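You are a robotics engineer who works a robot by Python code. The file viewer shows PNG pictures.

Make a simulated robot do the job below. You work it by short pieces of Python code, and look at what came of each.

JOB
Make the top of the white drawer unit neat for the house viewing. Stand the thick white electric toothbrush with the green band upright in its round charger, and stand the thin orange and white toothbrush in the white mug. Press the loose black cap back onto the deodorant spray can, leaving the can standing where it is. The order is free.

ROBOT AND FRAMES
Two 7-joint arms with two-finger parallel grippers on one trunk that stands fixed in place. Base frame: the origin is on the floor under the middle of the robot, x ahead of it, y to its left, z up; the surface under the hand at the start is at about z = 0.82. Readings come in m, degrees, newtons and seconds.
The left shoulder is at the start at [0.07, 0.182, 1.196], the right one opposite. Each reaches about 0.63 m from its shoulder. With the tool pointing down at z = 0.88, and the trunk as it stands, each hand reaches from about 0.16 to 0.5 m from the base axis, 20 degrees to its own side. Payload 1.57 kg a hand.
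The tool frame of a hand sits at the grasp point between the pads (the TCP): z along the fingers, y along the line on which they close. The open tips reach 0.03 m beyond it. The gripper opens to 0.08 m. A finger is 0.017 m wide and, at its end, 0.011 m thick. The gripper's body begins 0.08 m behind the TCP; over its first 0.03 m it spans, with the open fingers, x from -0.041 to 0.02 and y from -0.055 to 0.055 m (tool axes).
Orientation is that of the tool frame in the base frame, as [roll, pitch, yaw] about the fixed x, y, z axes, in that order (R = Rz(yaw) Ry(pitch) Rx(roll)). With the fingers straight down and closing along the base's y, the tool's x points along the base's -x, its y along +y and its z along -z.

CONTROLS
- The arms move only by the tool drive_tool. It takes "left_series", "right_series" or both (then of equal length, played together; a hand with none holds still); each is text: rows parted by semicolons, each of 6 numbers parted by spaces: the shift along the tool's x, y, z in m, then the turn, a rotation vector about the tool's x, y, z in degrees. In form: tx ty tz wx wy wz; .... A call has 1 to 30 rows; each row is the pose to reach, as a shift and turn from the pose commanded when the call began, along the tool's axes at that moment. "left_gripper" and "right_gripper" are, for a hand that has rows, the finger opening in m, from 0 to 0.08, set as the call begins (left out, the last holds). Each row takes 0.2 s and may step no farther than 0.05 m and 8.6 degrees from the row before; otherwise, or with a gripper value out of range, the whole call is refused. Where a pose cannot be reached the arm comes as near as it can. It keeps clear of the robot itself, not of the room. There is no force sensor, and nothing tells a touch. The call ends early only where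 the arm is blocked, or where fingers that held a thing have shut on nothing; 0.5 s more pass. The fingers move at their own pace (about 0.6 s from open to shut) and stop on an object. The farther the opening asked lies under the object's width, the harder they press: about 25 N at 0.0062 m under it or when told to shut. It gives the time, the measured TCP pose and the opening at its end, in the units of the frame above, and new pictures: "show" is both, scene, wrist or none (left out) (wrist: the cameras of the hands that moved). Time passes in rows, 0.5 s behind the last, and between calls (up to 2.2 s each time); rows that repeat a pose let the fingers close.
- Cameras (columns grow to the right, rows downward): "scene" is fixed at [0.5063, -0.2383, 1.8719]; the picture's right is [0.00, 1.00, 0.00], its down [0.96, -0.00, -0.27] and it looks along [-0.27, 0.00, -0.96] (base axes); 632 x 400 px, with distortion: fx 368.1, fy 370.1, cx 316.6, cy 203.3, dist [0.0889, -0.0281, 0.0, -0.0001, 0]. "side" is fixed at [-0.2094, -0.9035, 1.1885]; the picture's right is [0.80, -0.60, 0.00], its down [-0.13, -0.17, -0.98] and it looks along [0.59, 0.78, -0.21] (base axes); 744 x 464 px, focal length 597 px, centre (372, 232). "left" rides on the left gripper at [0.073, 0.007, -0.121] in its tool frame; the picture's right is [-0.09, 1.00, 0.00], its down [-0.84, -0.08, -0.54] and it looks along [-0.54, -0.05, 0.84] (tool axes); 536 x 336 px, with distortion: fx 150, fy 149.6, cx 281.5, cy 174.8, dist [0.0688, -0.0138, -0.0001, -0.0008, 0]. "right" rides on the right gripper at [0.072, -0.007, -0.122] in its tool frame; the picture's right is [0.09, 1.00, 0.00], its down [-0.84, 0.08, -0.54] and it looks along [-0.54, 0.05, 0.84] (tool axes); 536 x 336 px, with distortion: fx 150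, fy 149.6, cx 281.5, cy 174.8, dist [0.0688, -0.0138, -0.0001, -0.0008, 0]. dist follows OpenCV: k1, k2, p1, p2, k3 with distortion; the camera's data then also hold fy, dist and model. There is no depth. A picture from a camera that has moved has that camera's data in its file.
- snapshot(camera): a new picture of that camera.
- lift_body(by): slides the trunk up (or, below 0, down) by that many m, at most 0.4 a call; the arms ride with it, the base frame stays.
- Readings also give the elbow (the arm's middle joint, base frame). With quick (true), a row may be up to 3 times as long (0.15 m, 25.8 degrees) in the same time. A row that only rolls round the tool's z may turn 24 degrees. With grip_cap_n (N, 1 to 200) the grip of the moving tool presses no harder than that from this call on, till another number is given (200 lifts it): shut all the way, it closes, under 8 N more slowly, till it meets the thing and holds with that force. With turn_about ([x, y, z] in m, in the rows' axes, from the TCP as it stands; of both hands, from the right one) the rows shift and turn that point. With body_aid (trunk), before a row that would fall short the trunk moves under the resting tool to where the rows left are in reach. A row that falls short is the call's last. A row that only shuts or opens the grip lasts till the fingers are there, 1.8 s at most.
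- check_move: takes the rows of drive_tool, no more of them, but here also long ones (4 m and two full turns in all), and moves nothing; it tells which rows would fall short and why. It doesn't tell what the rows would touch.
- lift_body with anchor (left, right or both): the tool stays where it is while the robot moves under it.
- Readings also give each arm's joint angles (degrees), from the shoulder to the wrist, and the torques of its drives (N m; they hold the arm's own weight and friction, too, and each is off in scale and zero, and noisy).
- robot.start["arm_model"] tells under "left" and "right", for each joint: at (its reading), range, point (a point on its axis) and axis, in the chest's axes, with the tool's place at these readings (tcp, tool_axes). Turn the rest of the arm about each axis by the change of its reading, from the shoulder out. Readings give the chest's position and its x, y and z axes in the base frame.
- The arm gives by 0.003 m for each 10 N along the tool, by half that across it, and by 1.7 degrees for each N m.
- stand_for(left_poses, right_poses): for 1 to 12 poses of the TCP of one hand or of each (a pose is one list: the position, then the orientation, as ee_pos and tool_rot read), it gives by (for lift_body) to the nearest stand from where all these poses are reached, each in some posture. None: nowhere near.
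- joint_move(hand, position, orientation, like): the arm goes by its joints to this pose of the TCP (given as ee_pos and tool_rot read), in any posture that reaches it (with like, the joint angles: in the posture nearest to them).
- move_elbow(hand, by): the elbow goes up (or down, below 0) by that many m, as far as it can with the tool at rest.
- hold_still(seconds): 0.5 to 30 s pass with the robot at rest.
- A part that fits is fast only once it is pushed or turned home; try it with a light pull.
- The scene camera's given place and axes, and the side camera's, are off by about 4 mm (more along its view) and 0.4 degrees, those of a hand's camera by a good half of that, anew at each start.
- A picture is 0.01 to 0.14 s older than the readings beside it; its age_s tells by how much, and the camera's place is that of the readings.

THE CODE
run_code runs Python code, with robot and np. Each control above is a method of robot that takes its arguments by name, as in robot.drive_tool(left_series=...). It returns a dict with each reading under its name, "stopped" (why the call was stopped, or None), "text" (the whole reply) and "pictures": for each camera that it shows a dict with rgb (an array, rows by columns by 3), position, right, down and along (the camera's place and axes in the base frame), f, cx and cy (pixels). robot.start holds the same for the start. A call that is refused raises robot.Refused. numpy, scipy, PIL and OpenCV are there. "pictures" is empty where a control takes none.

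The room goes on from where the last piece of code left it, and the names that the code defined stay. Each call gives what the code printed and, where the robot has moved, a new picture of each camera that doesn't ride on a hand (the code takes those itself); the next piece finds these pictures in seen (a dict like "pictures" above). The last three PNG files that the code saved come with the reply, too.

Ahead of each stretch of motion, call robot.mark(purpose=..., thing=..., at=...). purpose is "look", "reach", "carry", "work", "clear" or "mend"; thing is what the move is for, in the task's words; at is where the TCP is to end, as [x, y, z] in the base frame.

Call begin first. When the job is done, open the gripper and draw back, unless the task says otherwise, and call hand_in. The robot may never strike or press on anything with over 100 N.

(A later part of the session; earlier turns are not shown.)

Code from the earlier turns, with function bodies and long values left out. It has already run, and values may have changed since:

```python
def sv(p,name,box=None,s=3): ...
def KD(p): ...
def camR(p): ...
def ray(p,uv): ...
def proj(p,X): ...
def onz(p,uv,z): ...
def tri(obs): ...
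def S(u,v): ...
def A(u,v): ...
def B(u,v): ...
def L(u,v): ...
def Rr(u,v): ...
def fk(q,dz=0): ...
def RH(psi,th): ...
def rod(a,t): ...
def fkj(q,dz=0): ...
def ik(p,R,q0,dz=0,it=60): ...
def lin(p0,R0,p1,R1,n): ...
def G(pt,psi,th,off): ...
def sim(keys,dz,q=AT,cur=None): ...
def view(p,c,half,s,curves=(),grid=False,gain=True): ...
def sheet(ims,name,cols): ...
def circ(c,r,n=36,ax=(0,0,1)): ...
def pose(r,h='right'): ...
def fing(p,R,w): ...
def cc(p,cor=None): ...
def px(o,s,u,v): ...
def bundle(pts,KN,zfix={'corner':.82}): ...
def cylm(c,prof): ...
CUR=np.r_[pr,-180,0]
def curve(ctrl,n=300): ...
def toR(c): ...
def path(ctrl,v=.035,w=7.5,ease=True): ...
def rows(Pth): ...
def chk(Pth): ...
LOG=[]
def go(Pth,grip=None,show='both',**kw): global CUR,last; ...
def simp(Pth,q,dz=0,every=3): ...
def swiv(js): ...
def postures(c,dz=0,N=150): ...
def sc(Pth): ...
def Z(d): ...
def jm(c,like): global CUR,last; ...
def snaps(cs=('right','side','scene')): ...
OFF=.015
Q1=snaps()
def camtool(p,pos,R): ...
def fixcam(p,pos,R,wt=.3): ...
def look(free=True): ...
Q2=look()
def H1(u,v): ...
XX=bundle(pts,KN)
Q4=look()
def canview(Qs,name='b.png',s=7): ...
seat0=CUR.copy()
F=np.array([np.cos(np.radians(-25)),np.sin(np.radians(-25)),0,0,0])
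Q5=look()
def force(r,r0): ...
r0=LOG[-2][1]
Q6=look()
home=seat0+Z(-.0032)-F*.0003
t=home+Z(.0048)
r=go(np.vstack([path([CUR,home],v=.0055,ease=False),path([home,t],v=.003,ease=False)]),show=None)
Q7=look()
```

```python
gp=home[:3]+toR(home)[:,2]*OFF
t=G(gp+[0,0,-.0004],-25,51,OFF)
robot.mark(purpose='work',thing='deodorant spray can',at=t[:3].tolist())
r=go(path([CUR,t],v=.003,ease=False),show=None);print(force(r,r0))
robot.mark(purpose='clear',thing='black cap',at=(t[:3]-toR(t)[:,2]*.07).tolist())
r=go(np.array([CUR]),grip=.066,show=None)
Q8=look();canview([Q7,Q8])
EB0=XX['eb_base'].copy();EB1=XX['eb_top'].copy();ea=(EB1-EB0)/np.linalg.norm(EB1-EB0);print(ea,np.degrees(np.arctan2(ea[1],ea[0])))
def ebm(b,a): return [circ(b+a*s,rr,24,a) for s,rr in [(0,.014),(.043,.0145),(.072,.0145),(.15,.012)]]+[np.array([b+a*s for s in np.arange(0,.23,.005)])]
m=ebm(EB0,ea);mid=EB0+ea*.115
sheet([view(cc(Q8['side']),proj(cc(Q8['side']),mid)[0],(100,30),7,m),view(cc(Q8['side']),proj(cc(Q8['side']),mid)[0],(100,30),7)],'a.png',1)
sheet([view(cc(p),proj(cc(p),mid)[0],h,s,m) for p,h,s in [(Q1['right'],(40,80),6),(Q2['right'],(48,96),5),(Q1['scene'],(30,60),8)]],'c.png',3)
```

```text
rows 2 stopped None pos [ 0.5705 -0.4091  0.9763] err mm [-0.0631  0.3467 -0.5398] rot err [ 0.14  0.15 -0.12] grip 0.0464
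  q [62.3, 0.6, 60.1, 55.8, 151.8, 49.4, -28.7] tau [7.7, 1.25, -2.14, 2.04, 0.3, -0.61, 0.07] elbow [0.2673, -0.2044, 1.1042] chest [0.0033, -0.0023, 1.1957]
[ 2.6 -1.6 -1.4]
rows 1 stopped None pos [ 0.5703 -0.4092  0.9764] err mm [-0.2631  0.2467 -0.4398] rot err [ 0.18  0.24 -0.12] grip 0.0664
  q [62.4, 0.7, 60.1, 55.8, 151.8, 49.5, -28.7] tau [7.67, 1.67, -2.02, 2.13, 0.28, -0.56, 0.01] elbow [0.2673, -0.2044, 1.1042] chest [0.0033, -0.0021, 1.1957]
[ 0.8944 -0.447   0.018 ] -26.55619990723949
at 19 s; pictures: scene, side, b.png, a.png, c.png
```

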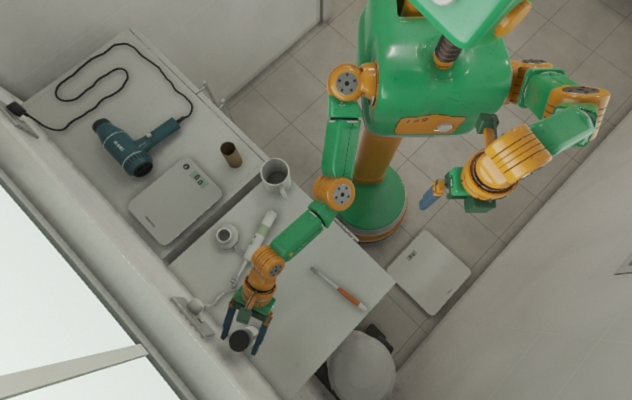

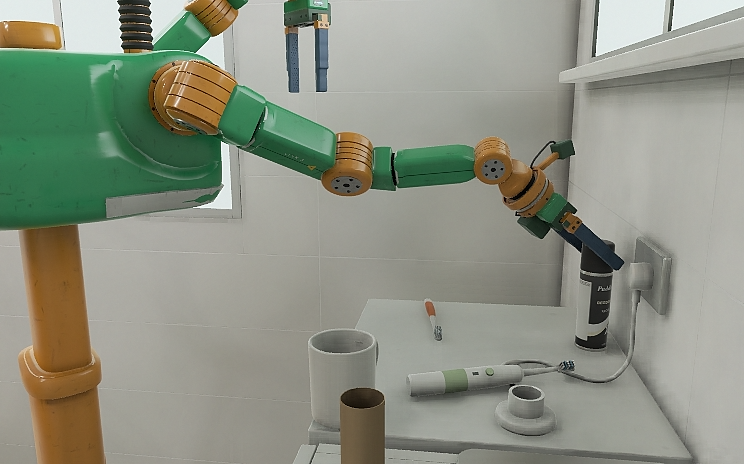

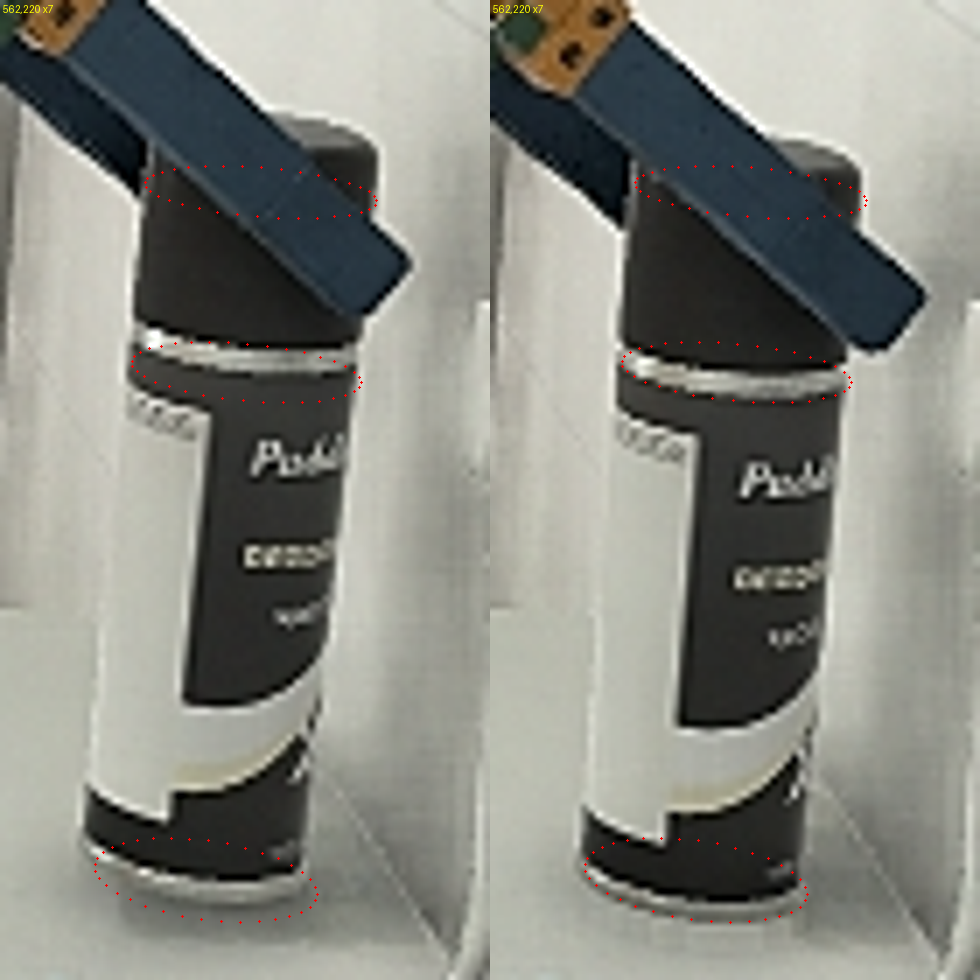

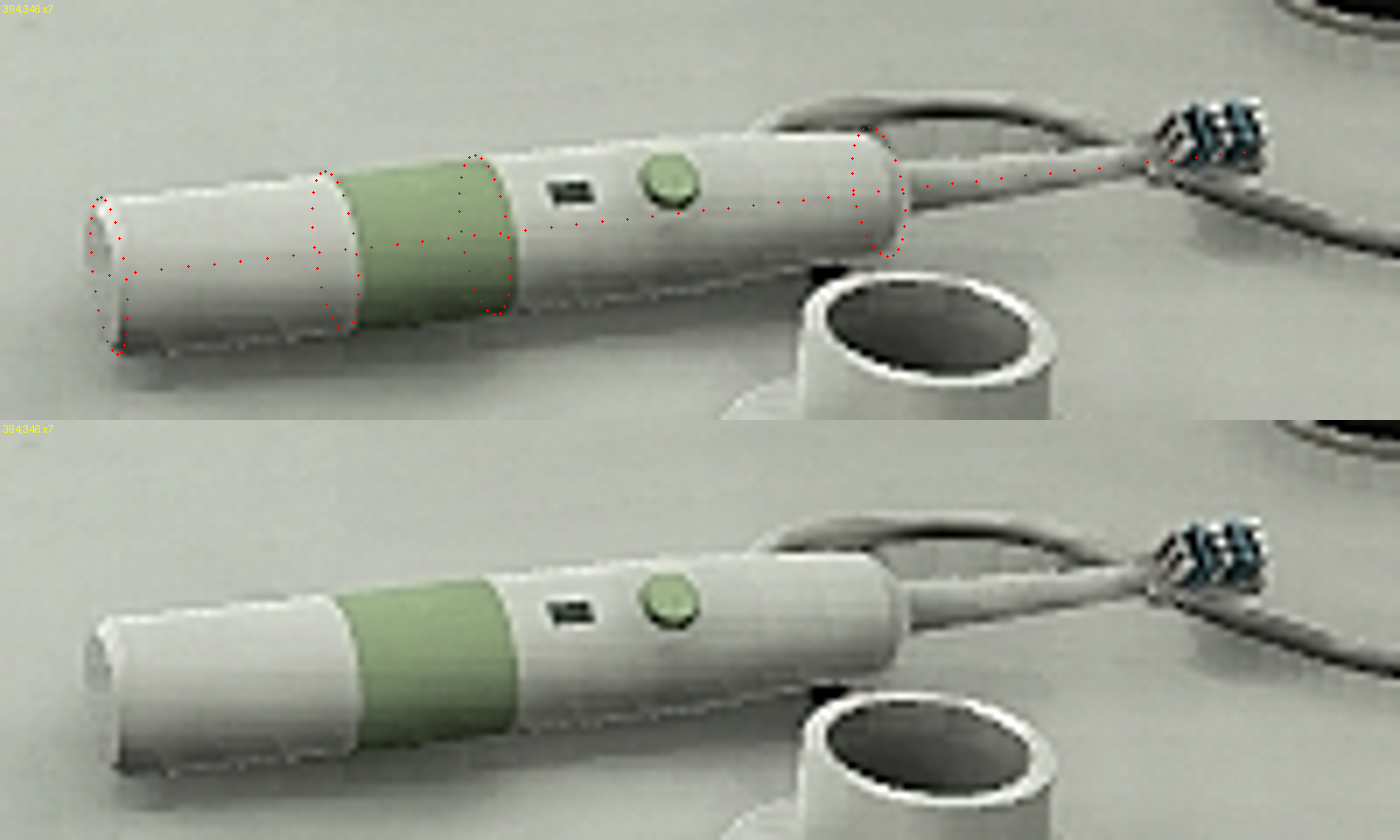

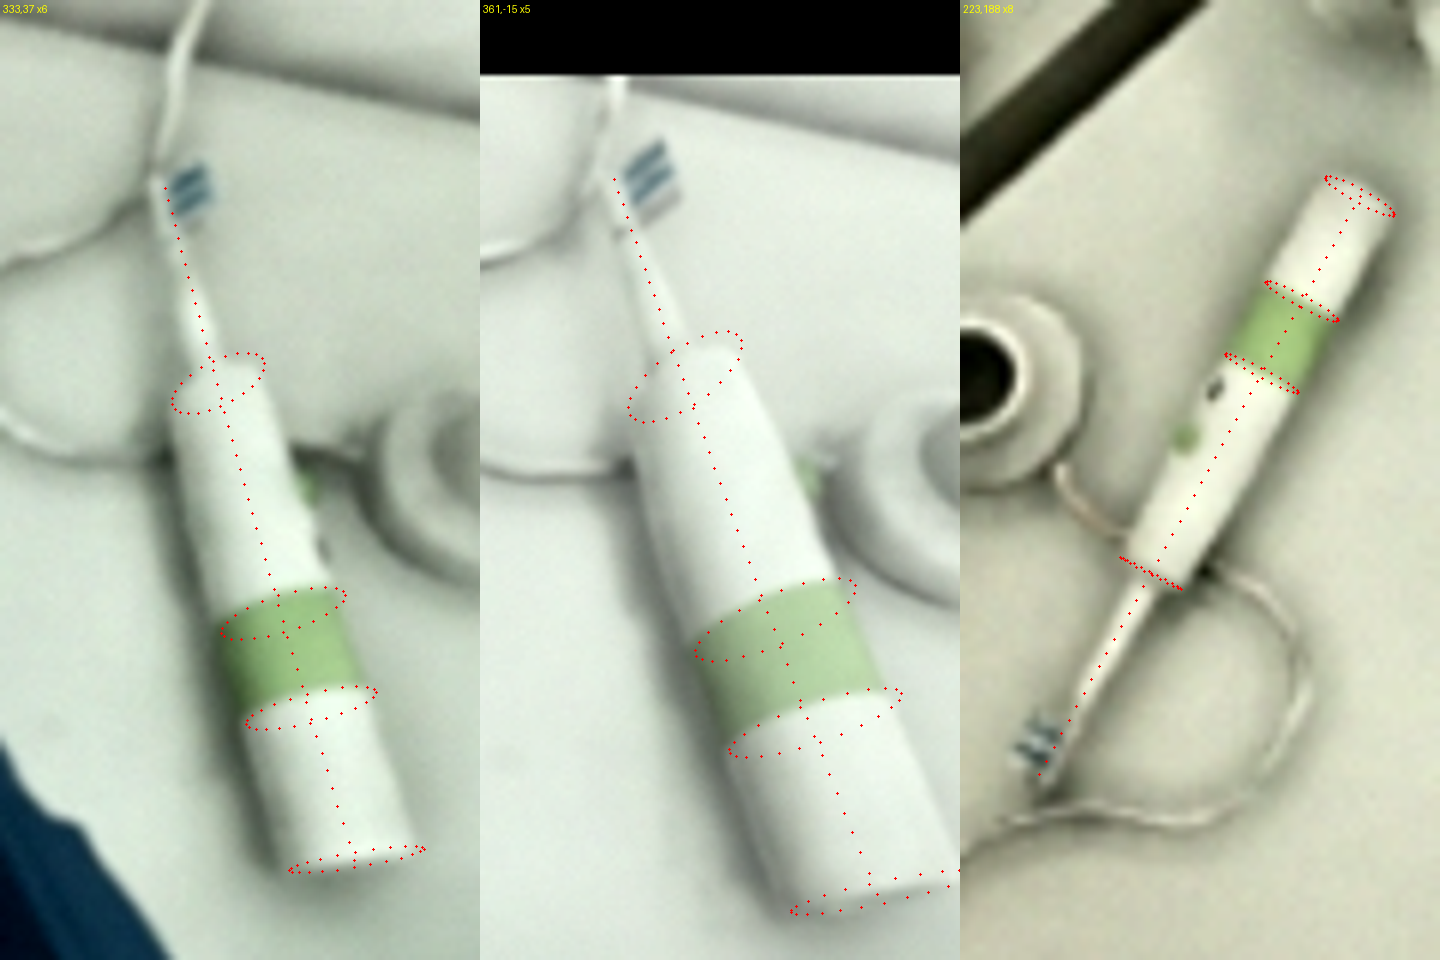

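```python
EB0=np.array([.2505,-.367,.8355]);ps=-26.4;sl=1.2
ea=np.array([np.cos(np.radians(ps)),np.sin(np.radians(ps)),np.tan(np.radians(sl))]);ea/=np.linalg.norm(ea)
SG=.064;EG=EB0+ea*SG;EO=.019;CHG=np.array([.320,-.4974])
back=CUR.copy();back[:3]+=np.array([-.09*.906,.09*.423,.035])
for tl in [15,20]:
    eb=G(EG,ps,sl-tl,EO);epre=G(EG,ps,sl-tl,EO)+Z(.055)
    pa=path([CUR,back,epre+[.02,-.01,.04,0,12],epre]);pb=path([epre,eb],v=.025)
    print(tl,len(pa),sc(np.vstack([pa,pb])))
    for psi in [-70,-80,-95]:
        ch=G([*CHG,.857+SG+.015],psi,90-tl,EO)
        pc=path([eb,eb+Z(.08),G([.32,-.47,.96],psi,85-tl,EO),ch])
        rt=G([*CHG,.91],psi,90-tl,EO+.07)
        print('  ',psi,len(pc),sc(np.vstack([pa,pb,pc,[ch-Z(.04),rt]])))
q=simp(np.vstack([pa,pb,pc]),np.array(last['right_joint angles']),every=2)
```

```text
15 13 OK
   -70 16 row 25: joint 2, 5 at its end (1 is at the shoulder) n=6
   -80 17 row 25: joint 2, 5 at its end (1 is at the shoulder) n=6
   -95 18 row 25: joint 2, 5 at its end (1 is at the shoulder) n=6
20 13 OK
   -70 16 row 26: joint 2, 5 at its end (1 is at the shoulder) n=5
   -80 17 row 26: joint 2, 5 at its end (1 is at the shoulder) n=5
   -95 18 OK
0 [  0.559  -0.404   0.981 -25.004  50.853] [ 60  -3  60  64 153  53 -32] e 0.0000 elb [ 0.269 -0.192  1.097] wr [ 0.411 -0.336  1.114]
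2 [  0.502  -0.387   0.995 -25.125  45.844] [ 57 -12  60  90 152  72 -38] e 0.0000 elb [ 0.262 -0.158  1.087] wr [ 0.366 -0.323  1.141]
4 [  0.442  -0.385   0.99  -25.455  32.235] [ 59 -10  59  98 143  92 -42] e 0.0000 elb [ 0.266 -0.164  1.093] wr [ 0.34  -0.337  1.168]
6 [  0.4    -0.392   0.976 -25.803  17.758] [ 61  -3  60  92 135 103 -43] e 0.0000 elb [ 0.27  -0.191  1.099] wr [ 0.342 -0.365  1.176]
8 [  0.362  -0.399   0.957 -26.117   3.281] [ 62   5  61  80 129 110 -43] e 0.0000 elb [ 0.268 -0.22   1.103] wr [ 0.351 -0.394  1.167]
10 [  0.328  -0.401   0.931 -26.35  -11.198] [ 61  12  62  64 124 112 -39] e 0.0001 elb [ 0.261 -0.248  1.103] wr [ 0.365 -0.42   1.137]
12 [  0.313  -0.398   0.91  -26.4   -18.8  ] [ 60  17  64  51 123 111 -35] e 0.0000 elb [ 0.255 -0.264  1.104] wr [ 0.374 -0.428  1.109]
14 [  0.313  -0.398   0.88  -26.4   -18.8  ] [ 58  18  66  45 125 106 -31] e 0.0001 elb [ 0.249 -0.27   1.097] wr [ 0.374 -0.428  1.079]
16 [  0.313  -0.398   0.855 -26.4   -18.8  ] [ 57  21  68  36 127  99 -27] e 0.0001 elb [ 0.242 -0.28   1.095] wr [ 0.374 -0.428  1.054]
18 [  0.314  -0.4     0.895 -29.116 -15.483] [ 58  15  66  56 125 108 -34] e 0.0000 elb [ 0.252 -0.258  1.093] wr [ 0.363 -0.428  1.097]
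20 [  0.315  -0.408   0.927 -38.236  -4.341] [ 57   8  66  80 126 111 -37] e 0.0000 elb [ 0.257 -0.233  1.088] wr [ 0.327 -0.418  1.136]
22 [  0.316  -0.415   0.941 -47.357   6.8  ] [ 56   2  67  96 129 108 -34] e 0.0000 elb [ 0.258 -0.21   1.081] wr [ 0.299 -0.397  1.15 ]
24 [  0.317  -0.422   0.949 -56.477  17.942] [ 54  -6  67 108 132 100 -28] e 0.0000 elb [ 0.254 -0.182  1.073] wr [ 0.281 -0.368  1.149]
26 [  0.318  -0.43    0.954 -65.584  29.094] [ 50 -14  66 116 133  88 -18] e 0.0000 elb [ 0.244 -0.151  1.062] wr [ 0.276 -0.337  1.137]
28 [  0.319  -0.438   0.957 -74.59   40.329] [ 45 -21  64 118 129  72  -4] e 0.0000 elb [ 0.228 -0.122  1.053] wr [ 0.283 -0.307  1.117]
30 [  0.32   -0.448   0.958 -83.405  51.712] [ 34 -22  54 112 120  62  21] e 0.0000 elb [ 0.201 -0.118  1.03 ] wr [ 0.301 -0.285  1.088]
32 [  0.321  -0.463   0.954 -91.758  63.437] [ 31 -20  52  99  99  54  49] e 0.0000 elb [ 0.195 -0.124  1.023] wr [ 0.327 -0.275  1.048]
34 [  0.322  -0.48    0.942 -95.     70.   ] [ 29 -15  50  86  88  54  67] e 0.0000 elb [ 0.191 -0.144  1.015] wr [ 0.339 -0.283  1.014]
at 19 s; pictures: scene, side
```

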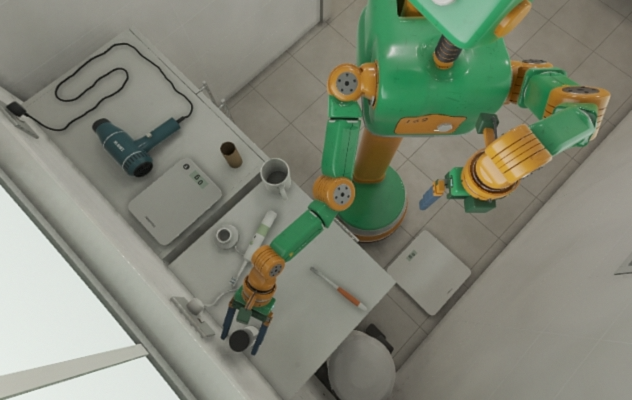

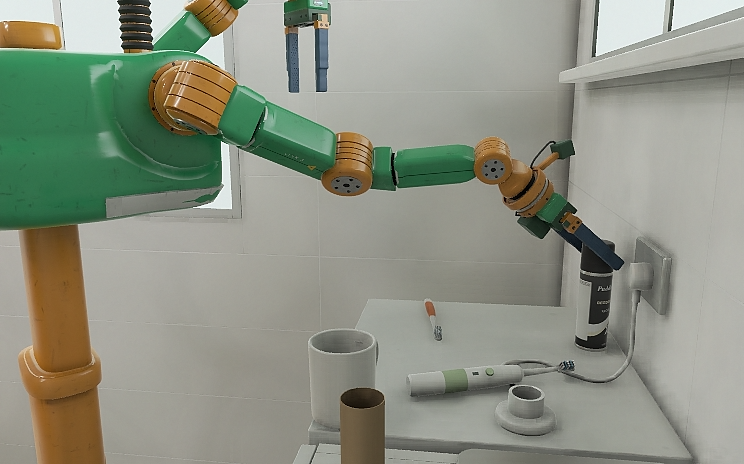

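```python
tl=20
robot.mark(purpose='reach',thing='electric toothbrush',at=eb[:3].tolist())
r=go(pa,show=None)
Q9=look();m=ebm(EB0,ea);fg=fing(*Q9['right']['tcp'],r['right_grip_width'])
chm=cylm(CHG,[(.016,.857),(.020,.857)])
view(cc(Q9['right']),(300,140),(130,110),5,m+[fg]+chm).save('a.png')
view(cc(Q9['side']),(490,360),(110,70),6,m+[fg]+chm).save('b.png')
```

```text
rows 13 stopped None pos [ 0.3138 -0.3996  0.91  ] err mm [ 0.5025 -1.4271  0.1733] rot err [-0.09 -0.18  0.3 ] grip 0.0664
  q [68.4, 13.6, 79.2, 52.1, 104.7, 103.7, -39.0] tau [5.77, 1.67, -1.87, 1.09, -0.12, 0.17, 0.01] elbow [0.26, -0.2571, 1.1228] chest [0.003, -0.0023, 1.1954]
at 22 s; pictures: scene, side, a.png, b.png
```

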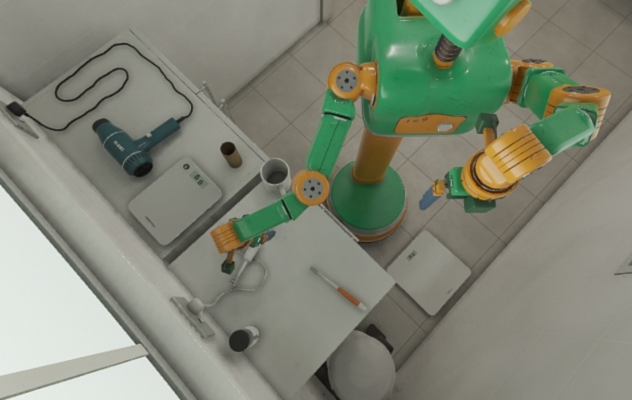

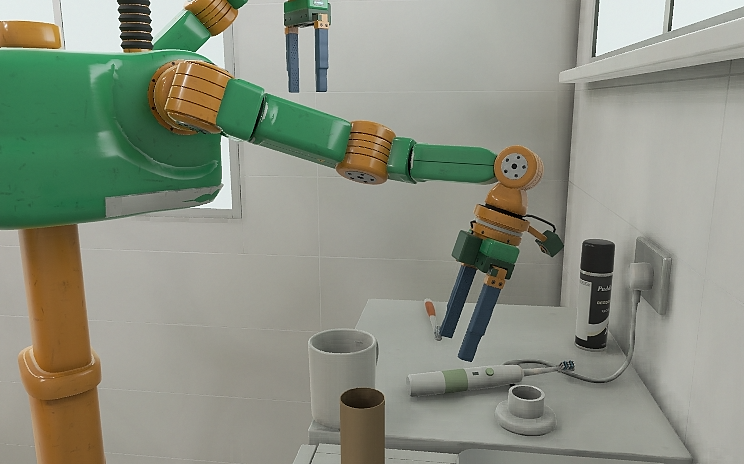

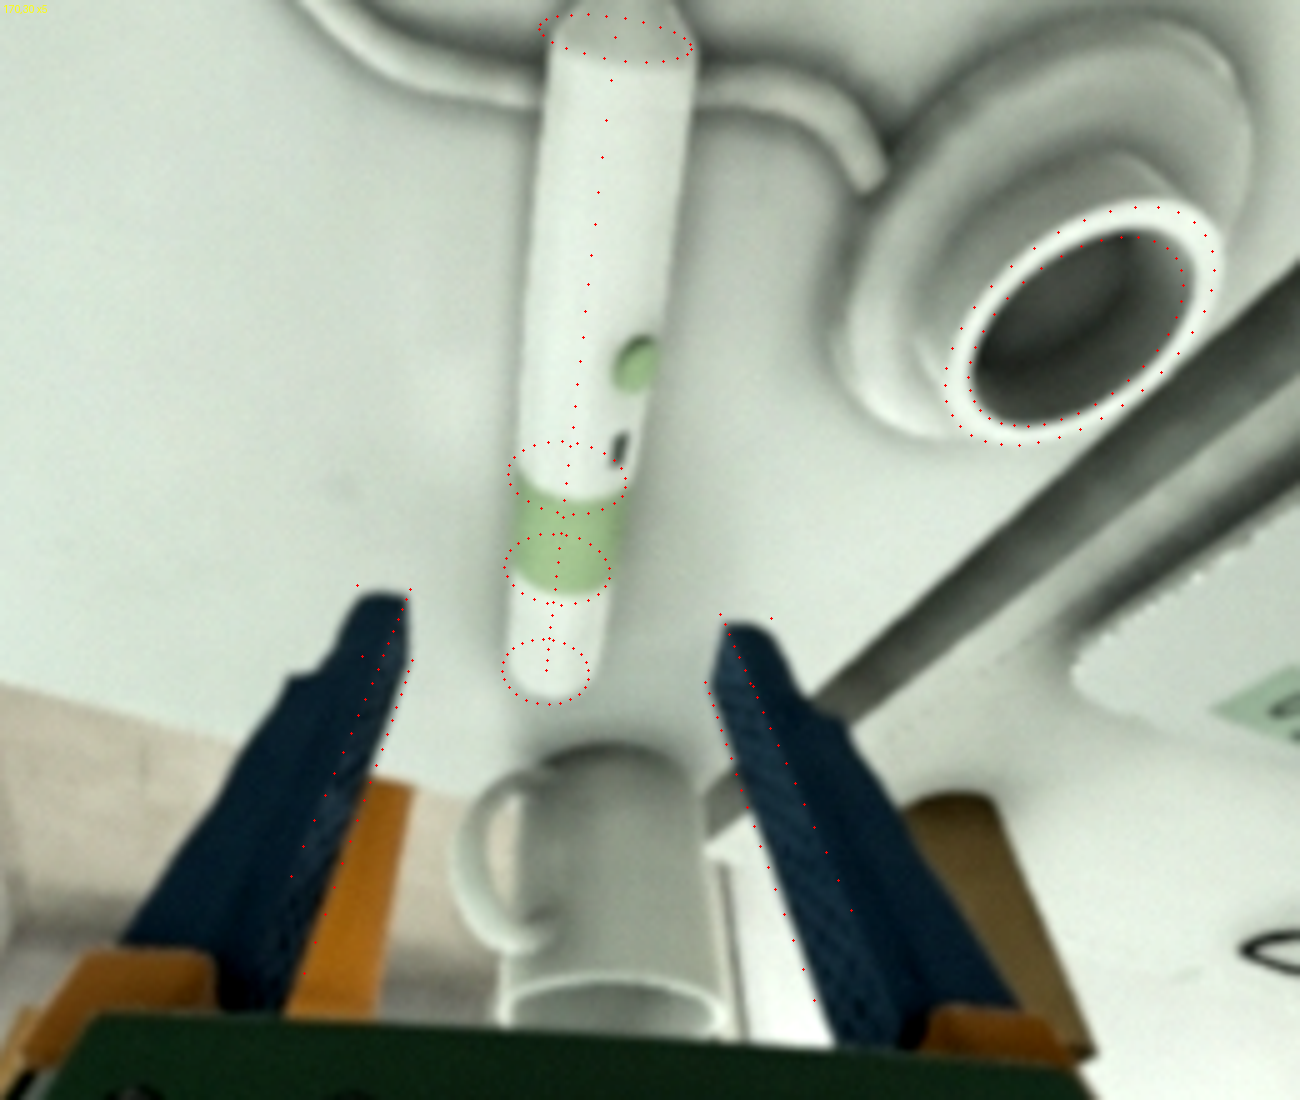

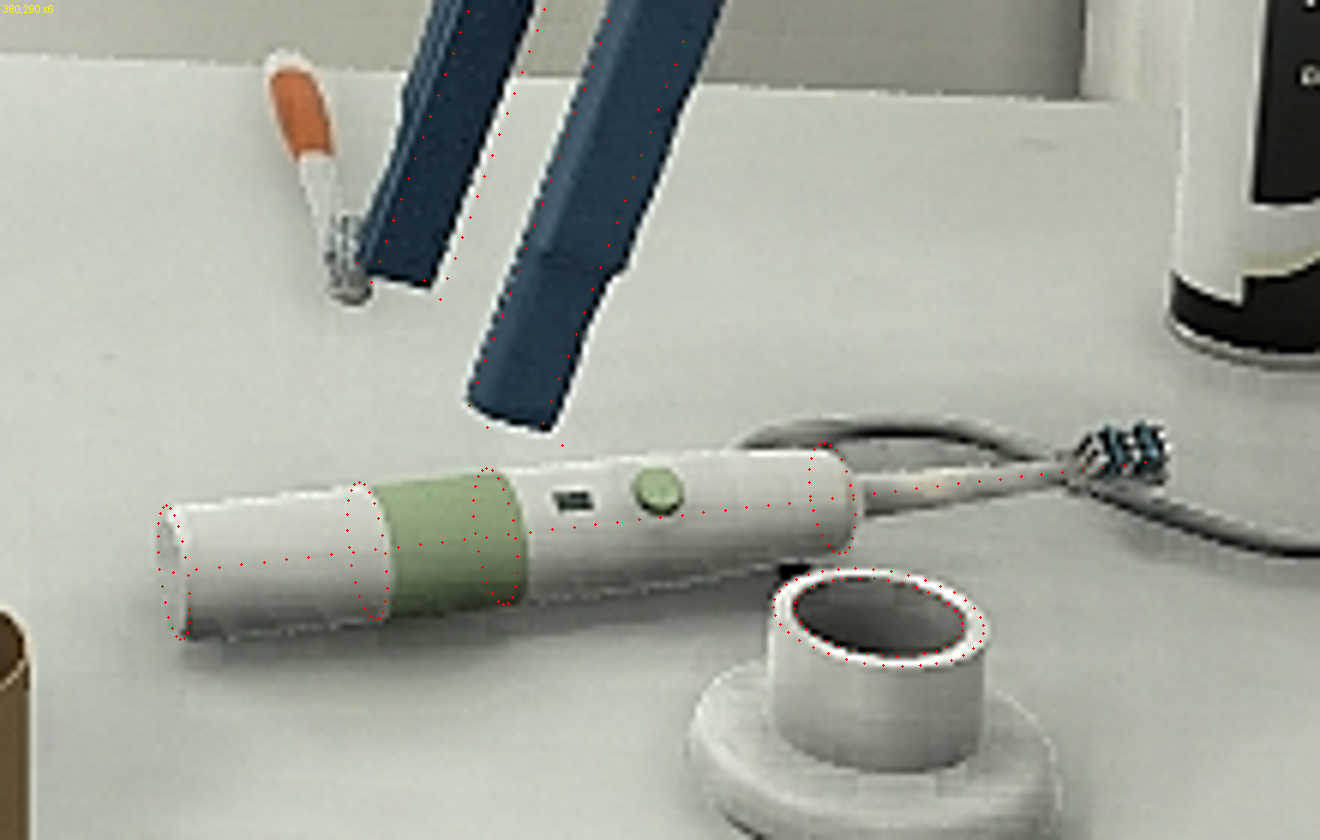

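```python
EB0=EB0+[-.0002,-.001,0];EG=EB0+ea*SG
eb=G(EG,ps,sl-tl,EO)
robot.mark(purpose='reach',thing='electric toothbrush',at=eb[:3].tolist())
r=go(path([CUR,eb],v=.025),grip=.048,show=None)
r=go(np.array([CUR]),grip=0.0,show=None)
Q10=look();m=ebm(EB0,ea);fg=fing(*Q10['right']['tcp'],r['right_grip_width'])
view(cc(Q10['right']),(300,120),(130,110),5,m+[fg]+chm).save('a.png')
view(cc(Q10['side']),(490,360),(110,70),6,m+[fg]+chm).save('b.png')
for psi in [-85,-95,-105]:
    ch=G([*CHG,.857+SG+.015],psi,90-tl,EO)
    pc=path([eb,eb+Z(.08),G([.32,-.47,.96],psi,85-tl,EO),ch])
    rt=G([*CHG,.91],psi,90-tl,EO+.07)
    print('  ',psi,len(pc),sc(np.vstack([pc,[ch-Z(.02),ch-Z(.04),rt]])))
```

```text
rows 4 stopped None pos [ 0.3146 -0.3989  0.8558] err mm [1.5025 0.2729 0.9733] rot err [ 0.08 -0.04  0.17] grip 0.0482
  q [62.8, 19.4, 83.8, 35.7, 108.1, 94.3, -29.8] tau [5.88, 1.35, -1.41, 1.24, -0.06, 0.15, -0.04] elbow [0.2484, -0.2777, 1.1044] chest [0.0029, -0.0024, 1.1954]
rows 1 stopped None pos [ 0.3142 -0.3987  0.8557] err mm [1.1025 0.4729 0.8733] rot err [0.26 0.1  0.04] grip 0.0269
  q [62.8, 19.3, 83.9, 36.0, 108.1, 94.4, -29.9] tau [5.34, 1.44, -1.58, 1.32, -0.19, 0.29, -0.04] elbow [0.2519, -0.275, 1.1074] chest [0.0031, -0.0024, 1.1954]
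   -85 17 row 14: joint 2, 5 at its end (1 is at the shoulder) n=7
   -95 18 OK
   -105 19 OK
at 25 s; pictures: scene, side, a.png, b.png
```

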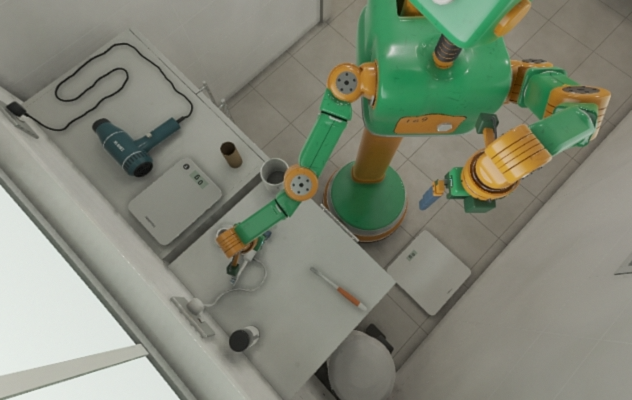

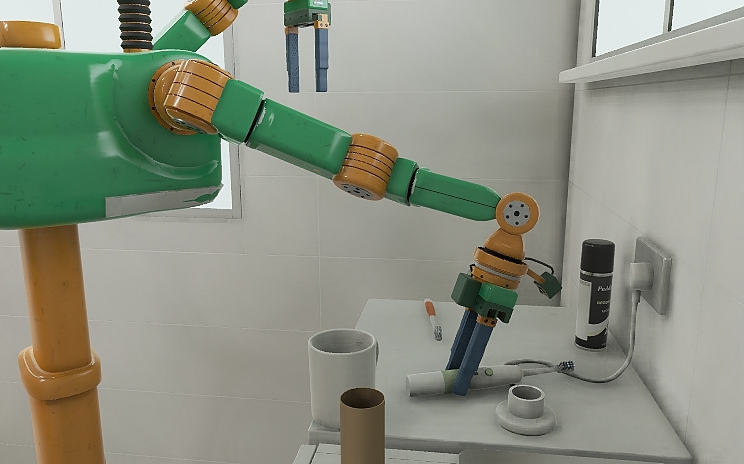

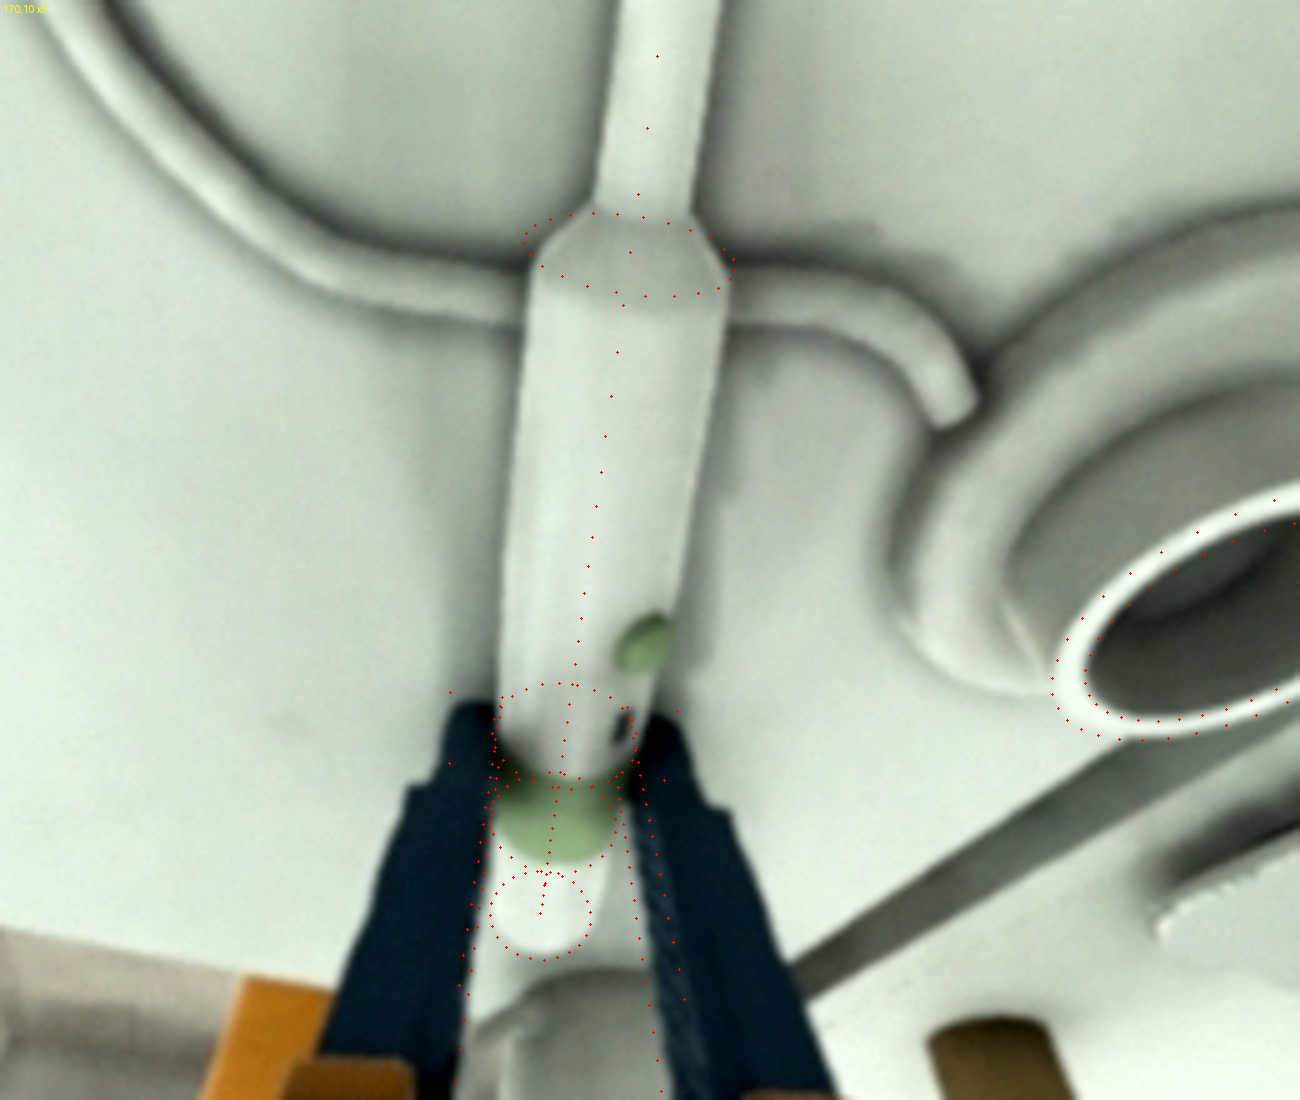

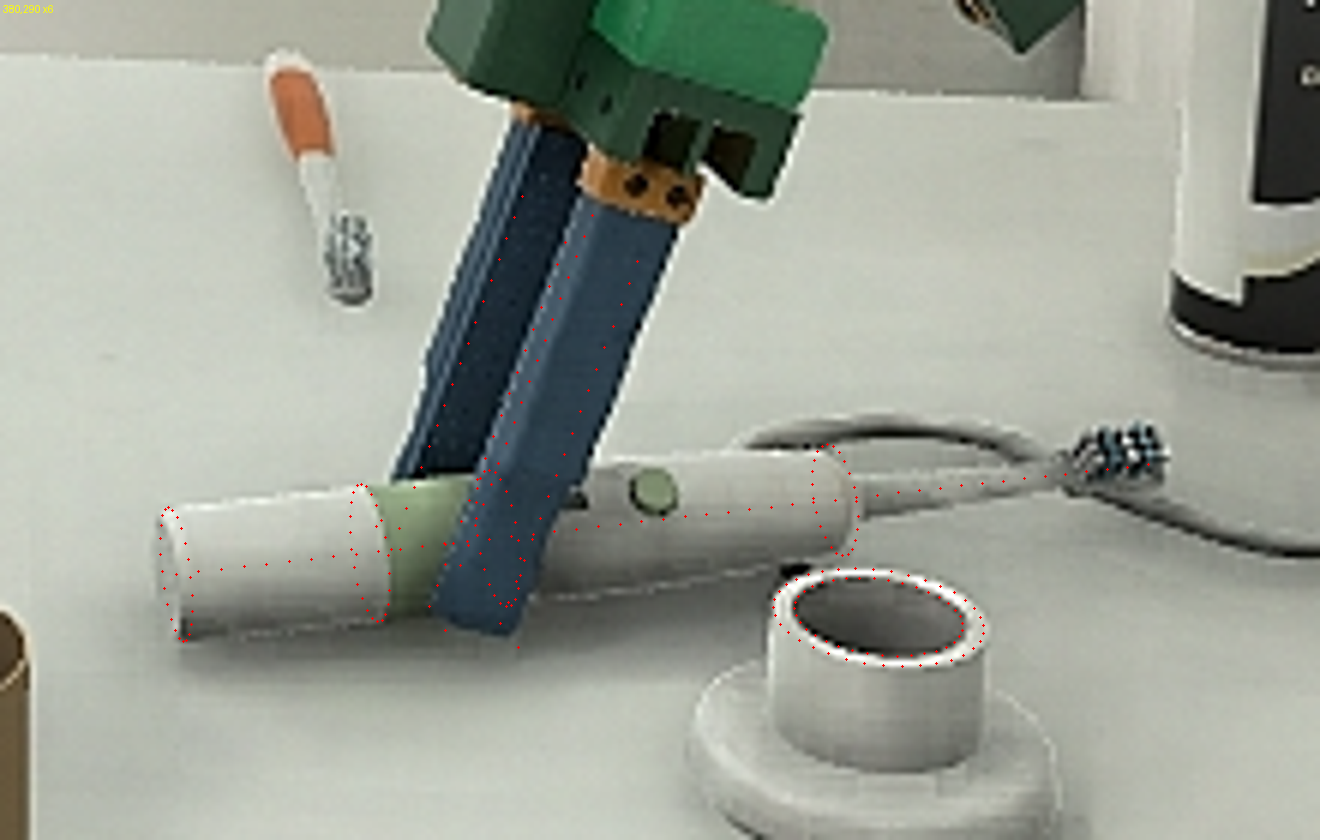

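```python
PS=-100
ch=G([*CHG,.857+SG+.012],PS,90-tl,EO+.0008)
pc=path([CUR,CUR+Z(.07),G([.32,-.465,.955],PS,85-tl,EO),ch])
Re=toR(eb);bt=Re.T@(EB0-eb[:3]);at_=Re.T@ea
for c in pc:
    b=c[:3]+toR(c)@bt;print(round(np.linalg.norm(b[:2]-CHG),3),round(b[2],3),end=' | ')
s=sc(np.vstack([pc,[ch-Z(.04)]]));print(s)
if s=='OK':
    robot.mark(purpose='carry',thing='electric toothbrush',at=(ch-Z(.036))[:3].tolist())
    r=go(pc,show=None)
    def ebview(Q):
        tp,R=Q['right']['tcp'];b=tp+R@(bt+[0,0,.0008]);a=R@at_;m=ebm(b,a);print(b,a)
        p=cc(Q['right']);sheet([view(p,(280,180),(40,60),8,m+chm),view(p,(280,180),(40,60),8)],'a.png',2)
        p=cc(Q['side']);sheet([view(p,(535,320),(50,125),5,m+chm),view(p,(527,380),(35,60),10,m+chm)],'b.png',2)
        p=cc(Q['scene']);view(p,proj(p,[*CHG,.93])[0],(45,40),11,m+chm).save('c.png')
    Q11=look();ebview(Q11)
```

```text
0.147 0.849 | 0.146 0.869 | 0.143 0.879 | 0.14 0.884 | 0.136 0.885 | 0.13 0.885 | 0.124 0.885 | 0.117 0.884 | 0.11 0.883 | 0.101 0.882 | 0.091 0.881 | 0.081 0.88 | 0.07 0.88 | 0.057 0.88 | 0.043 0.88 | 0.027 0.878 | 0.012 0.874 | 0.001 0.869 | OK
rows 18 stopped stopped in row 8 (right hand): the held thing left the tool; the commanded pose is now the measured one pos [ 0.3155 -0.417   0.9379] err mm [-7.7309 62.0768 -1.872 ] rot err [56.69 12.67 41.38] grip 0.0
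  q [104.6, -0.9, 117.9, 103.8, 92.6, 50.8, -48.6] tau [4.98, -1.04, -2.69, -0.98, 0.08, -0.19, 0.03] elbow [0.2862, -0.1988, 1.2393] chest [0.0028, -0.002, 1.195]
time: 27.5
left_ee_pos: [0.329, -0.0036, 1.2353]
left_tool_rot: [179.9, -0.2, -180.0]
left_grip_width: 0.0799
left_joint angles: [135.5, -4.5, -92.6, 46.9, 129.7, -115.0, 59.5]
left_joint torques: [6.3, 3.69, 0.91, -1.53, -0.04, 0.07, 0.02]
left_elbow: [0.2211, 0.1394, 1.3487]
right_ee_pos: [0.3155, -0.417, 0.9379]
right_tool_rot: [180.0, -13.3, -54.8]
right_grip_width: 0.0
right_joint angles: [104.6, -0.9, 117.9, 103.8, 92.6, 50.8, -48.6]
right_joint torques: [4.98, -1.04, -2.69, -0.98, 0.08, -0.19, 0.03]
right_elbow: [0.2862, -0.1988, 1.2393]
right joints allow a turn about the tool's z of: [220.0, -120.0]
trunk travel left (down, up): [-0.833, 0.107]
chest position: [0.0028, -0.002, 1.195]
chest axes: [[1.0, 0.0, -0.0026], [0.0, 1.0, 0.0016], [0.0026, -0.0016, 1.0]]
stopped in row 8 (right hand): the held thing left the tool; the commanded pose is now the measured one
[ 0.2902 -0.399   0.8844] [ 0.4818 -0.683   0.549 ]
at 28 s; pictures: scene, side, a.png, b.png, c.png
```

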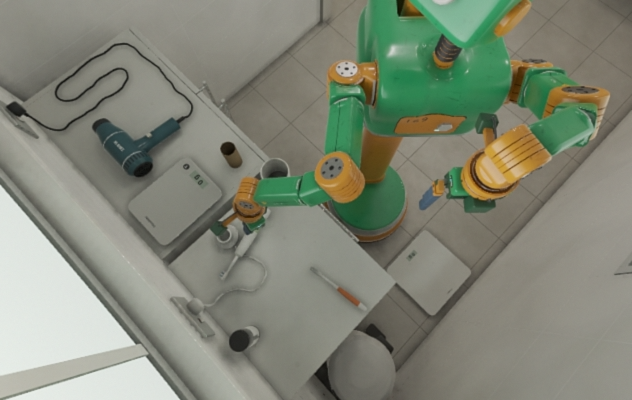

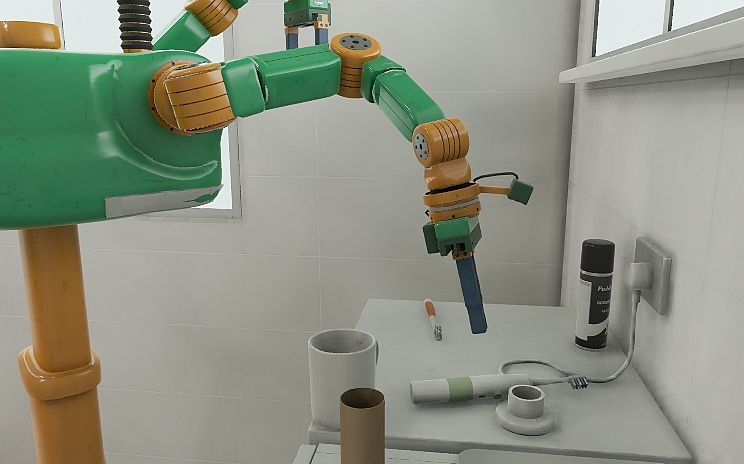

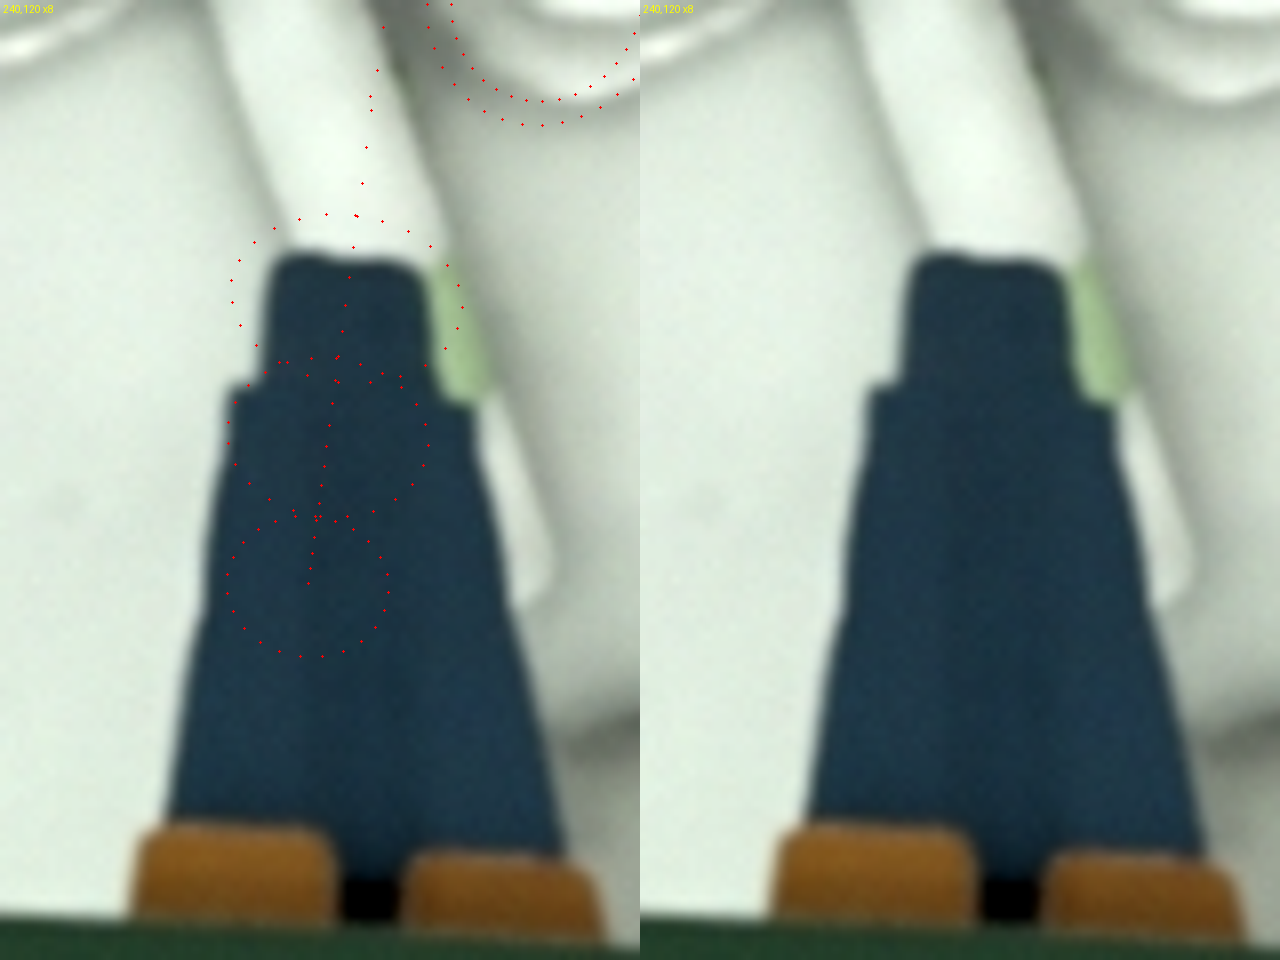

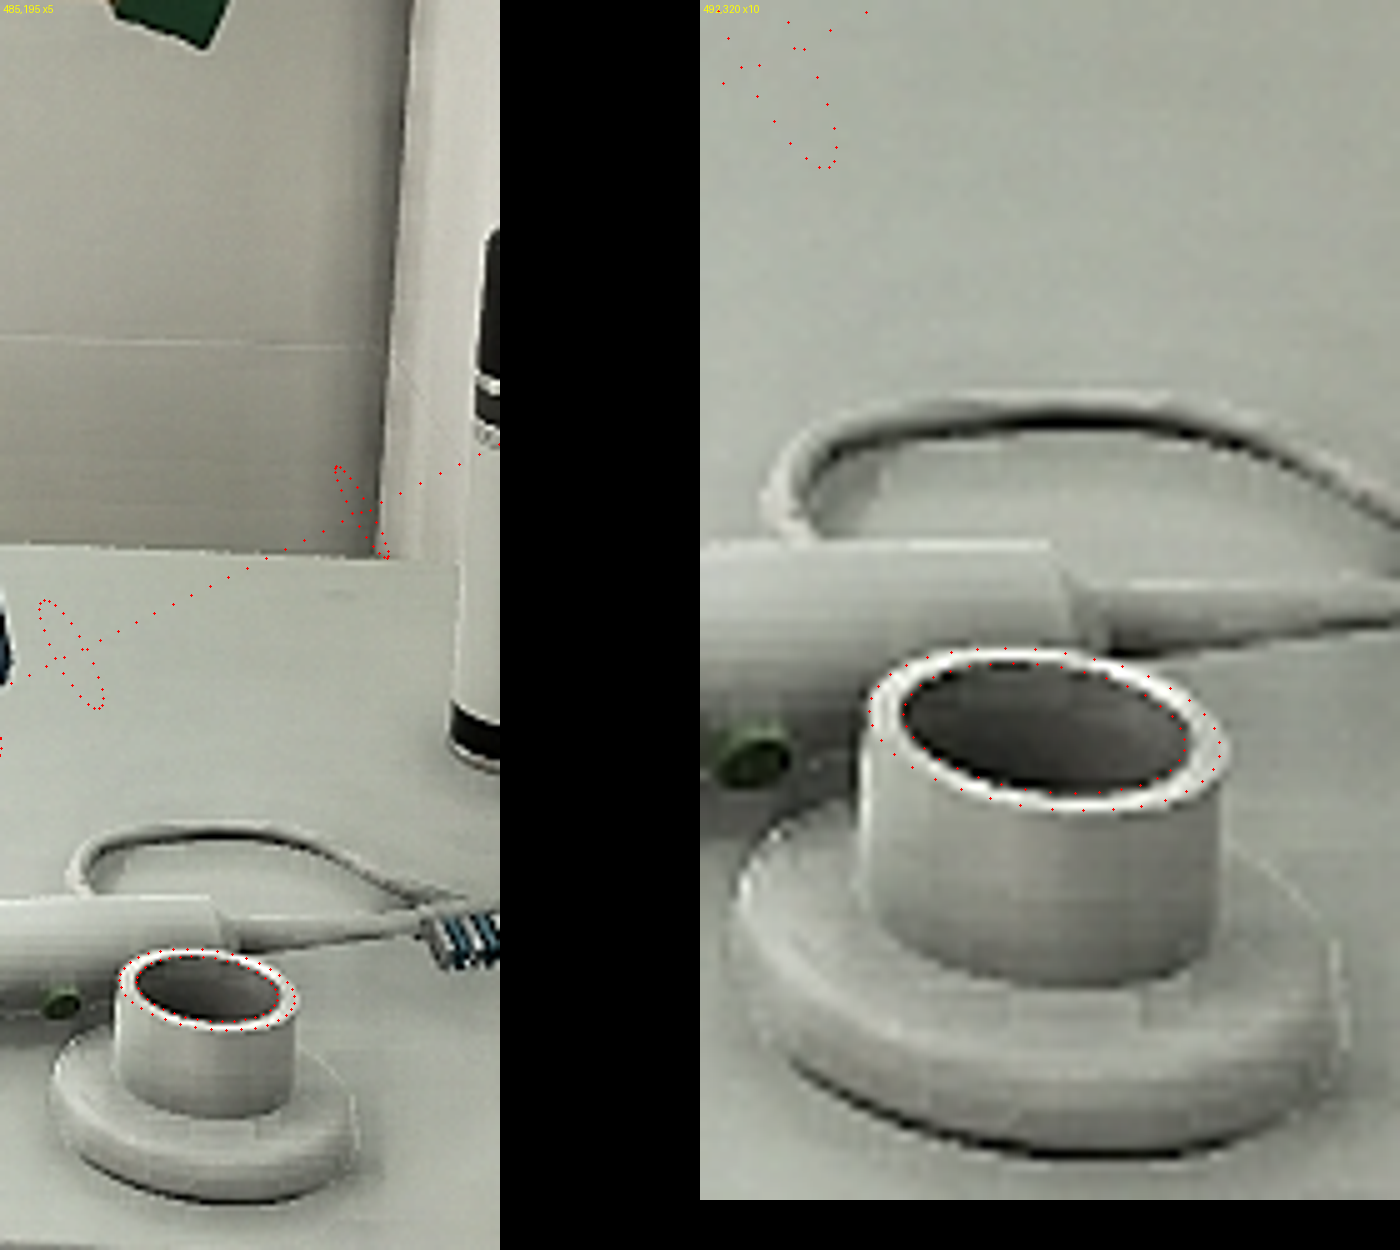

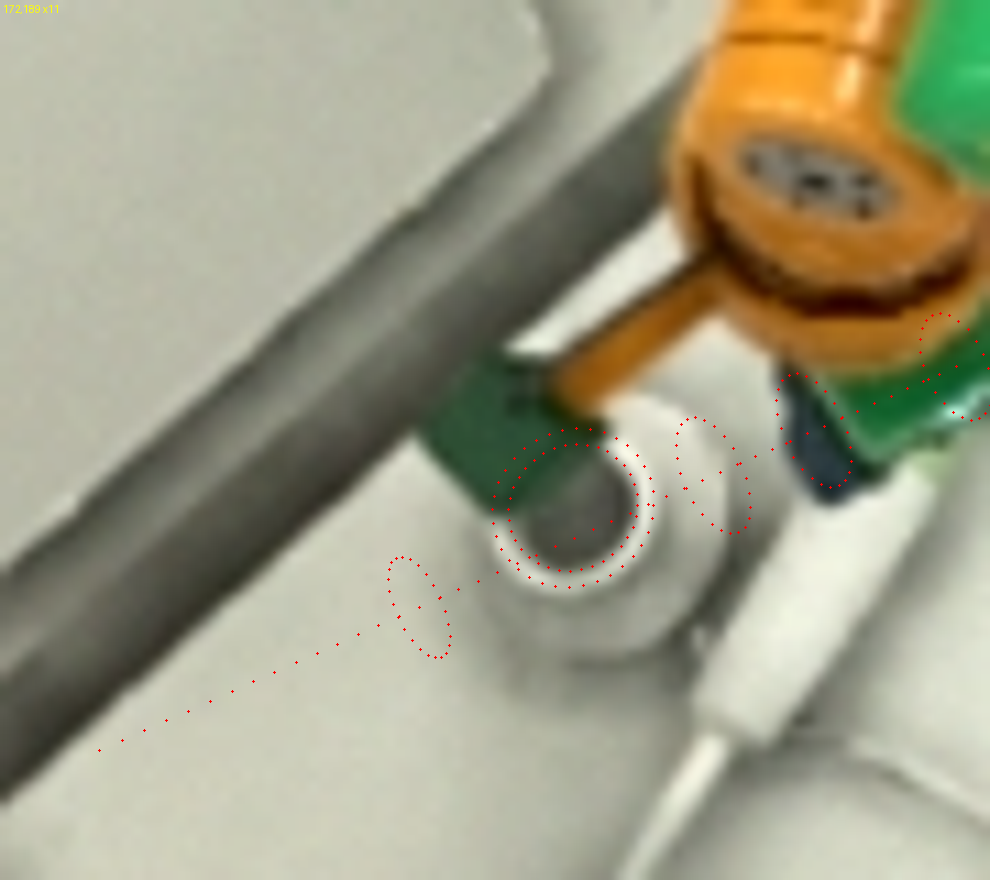

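```python
CUR=np.array([.3155,-.417,.9379,-54.8,13.3])
Q11=look()
view(cc(Q11['right']),(268,168),(268,168),3,chm,gain=False).save('a.png')
sheet([view(cc(Q['side']),(520,385),(125,45),6) for Q in (Q10,Q11)],'b.png',1)
sheet([view(cc(Q['scene']),(240,260),(45,60),8) for Q in (Q1,Q11)],'c.png',2)
```

```text
at 28 s; pictures: a.png, b.png, c.png
```

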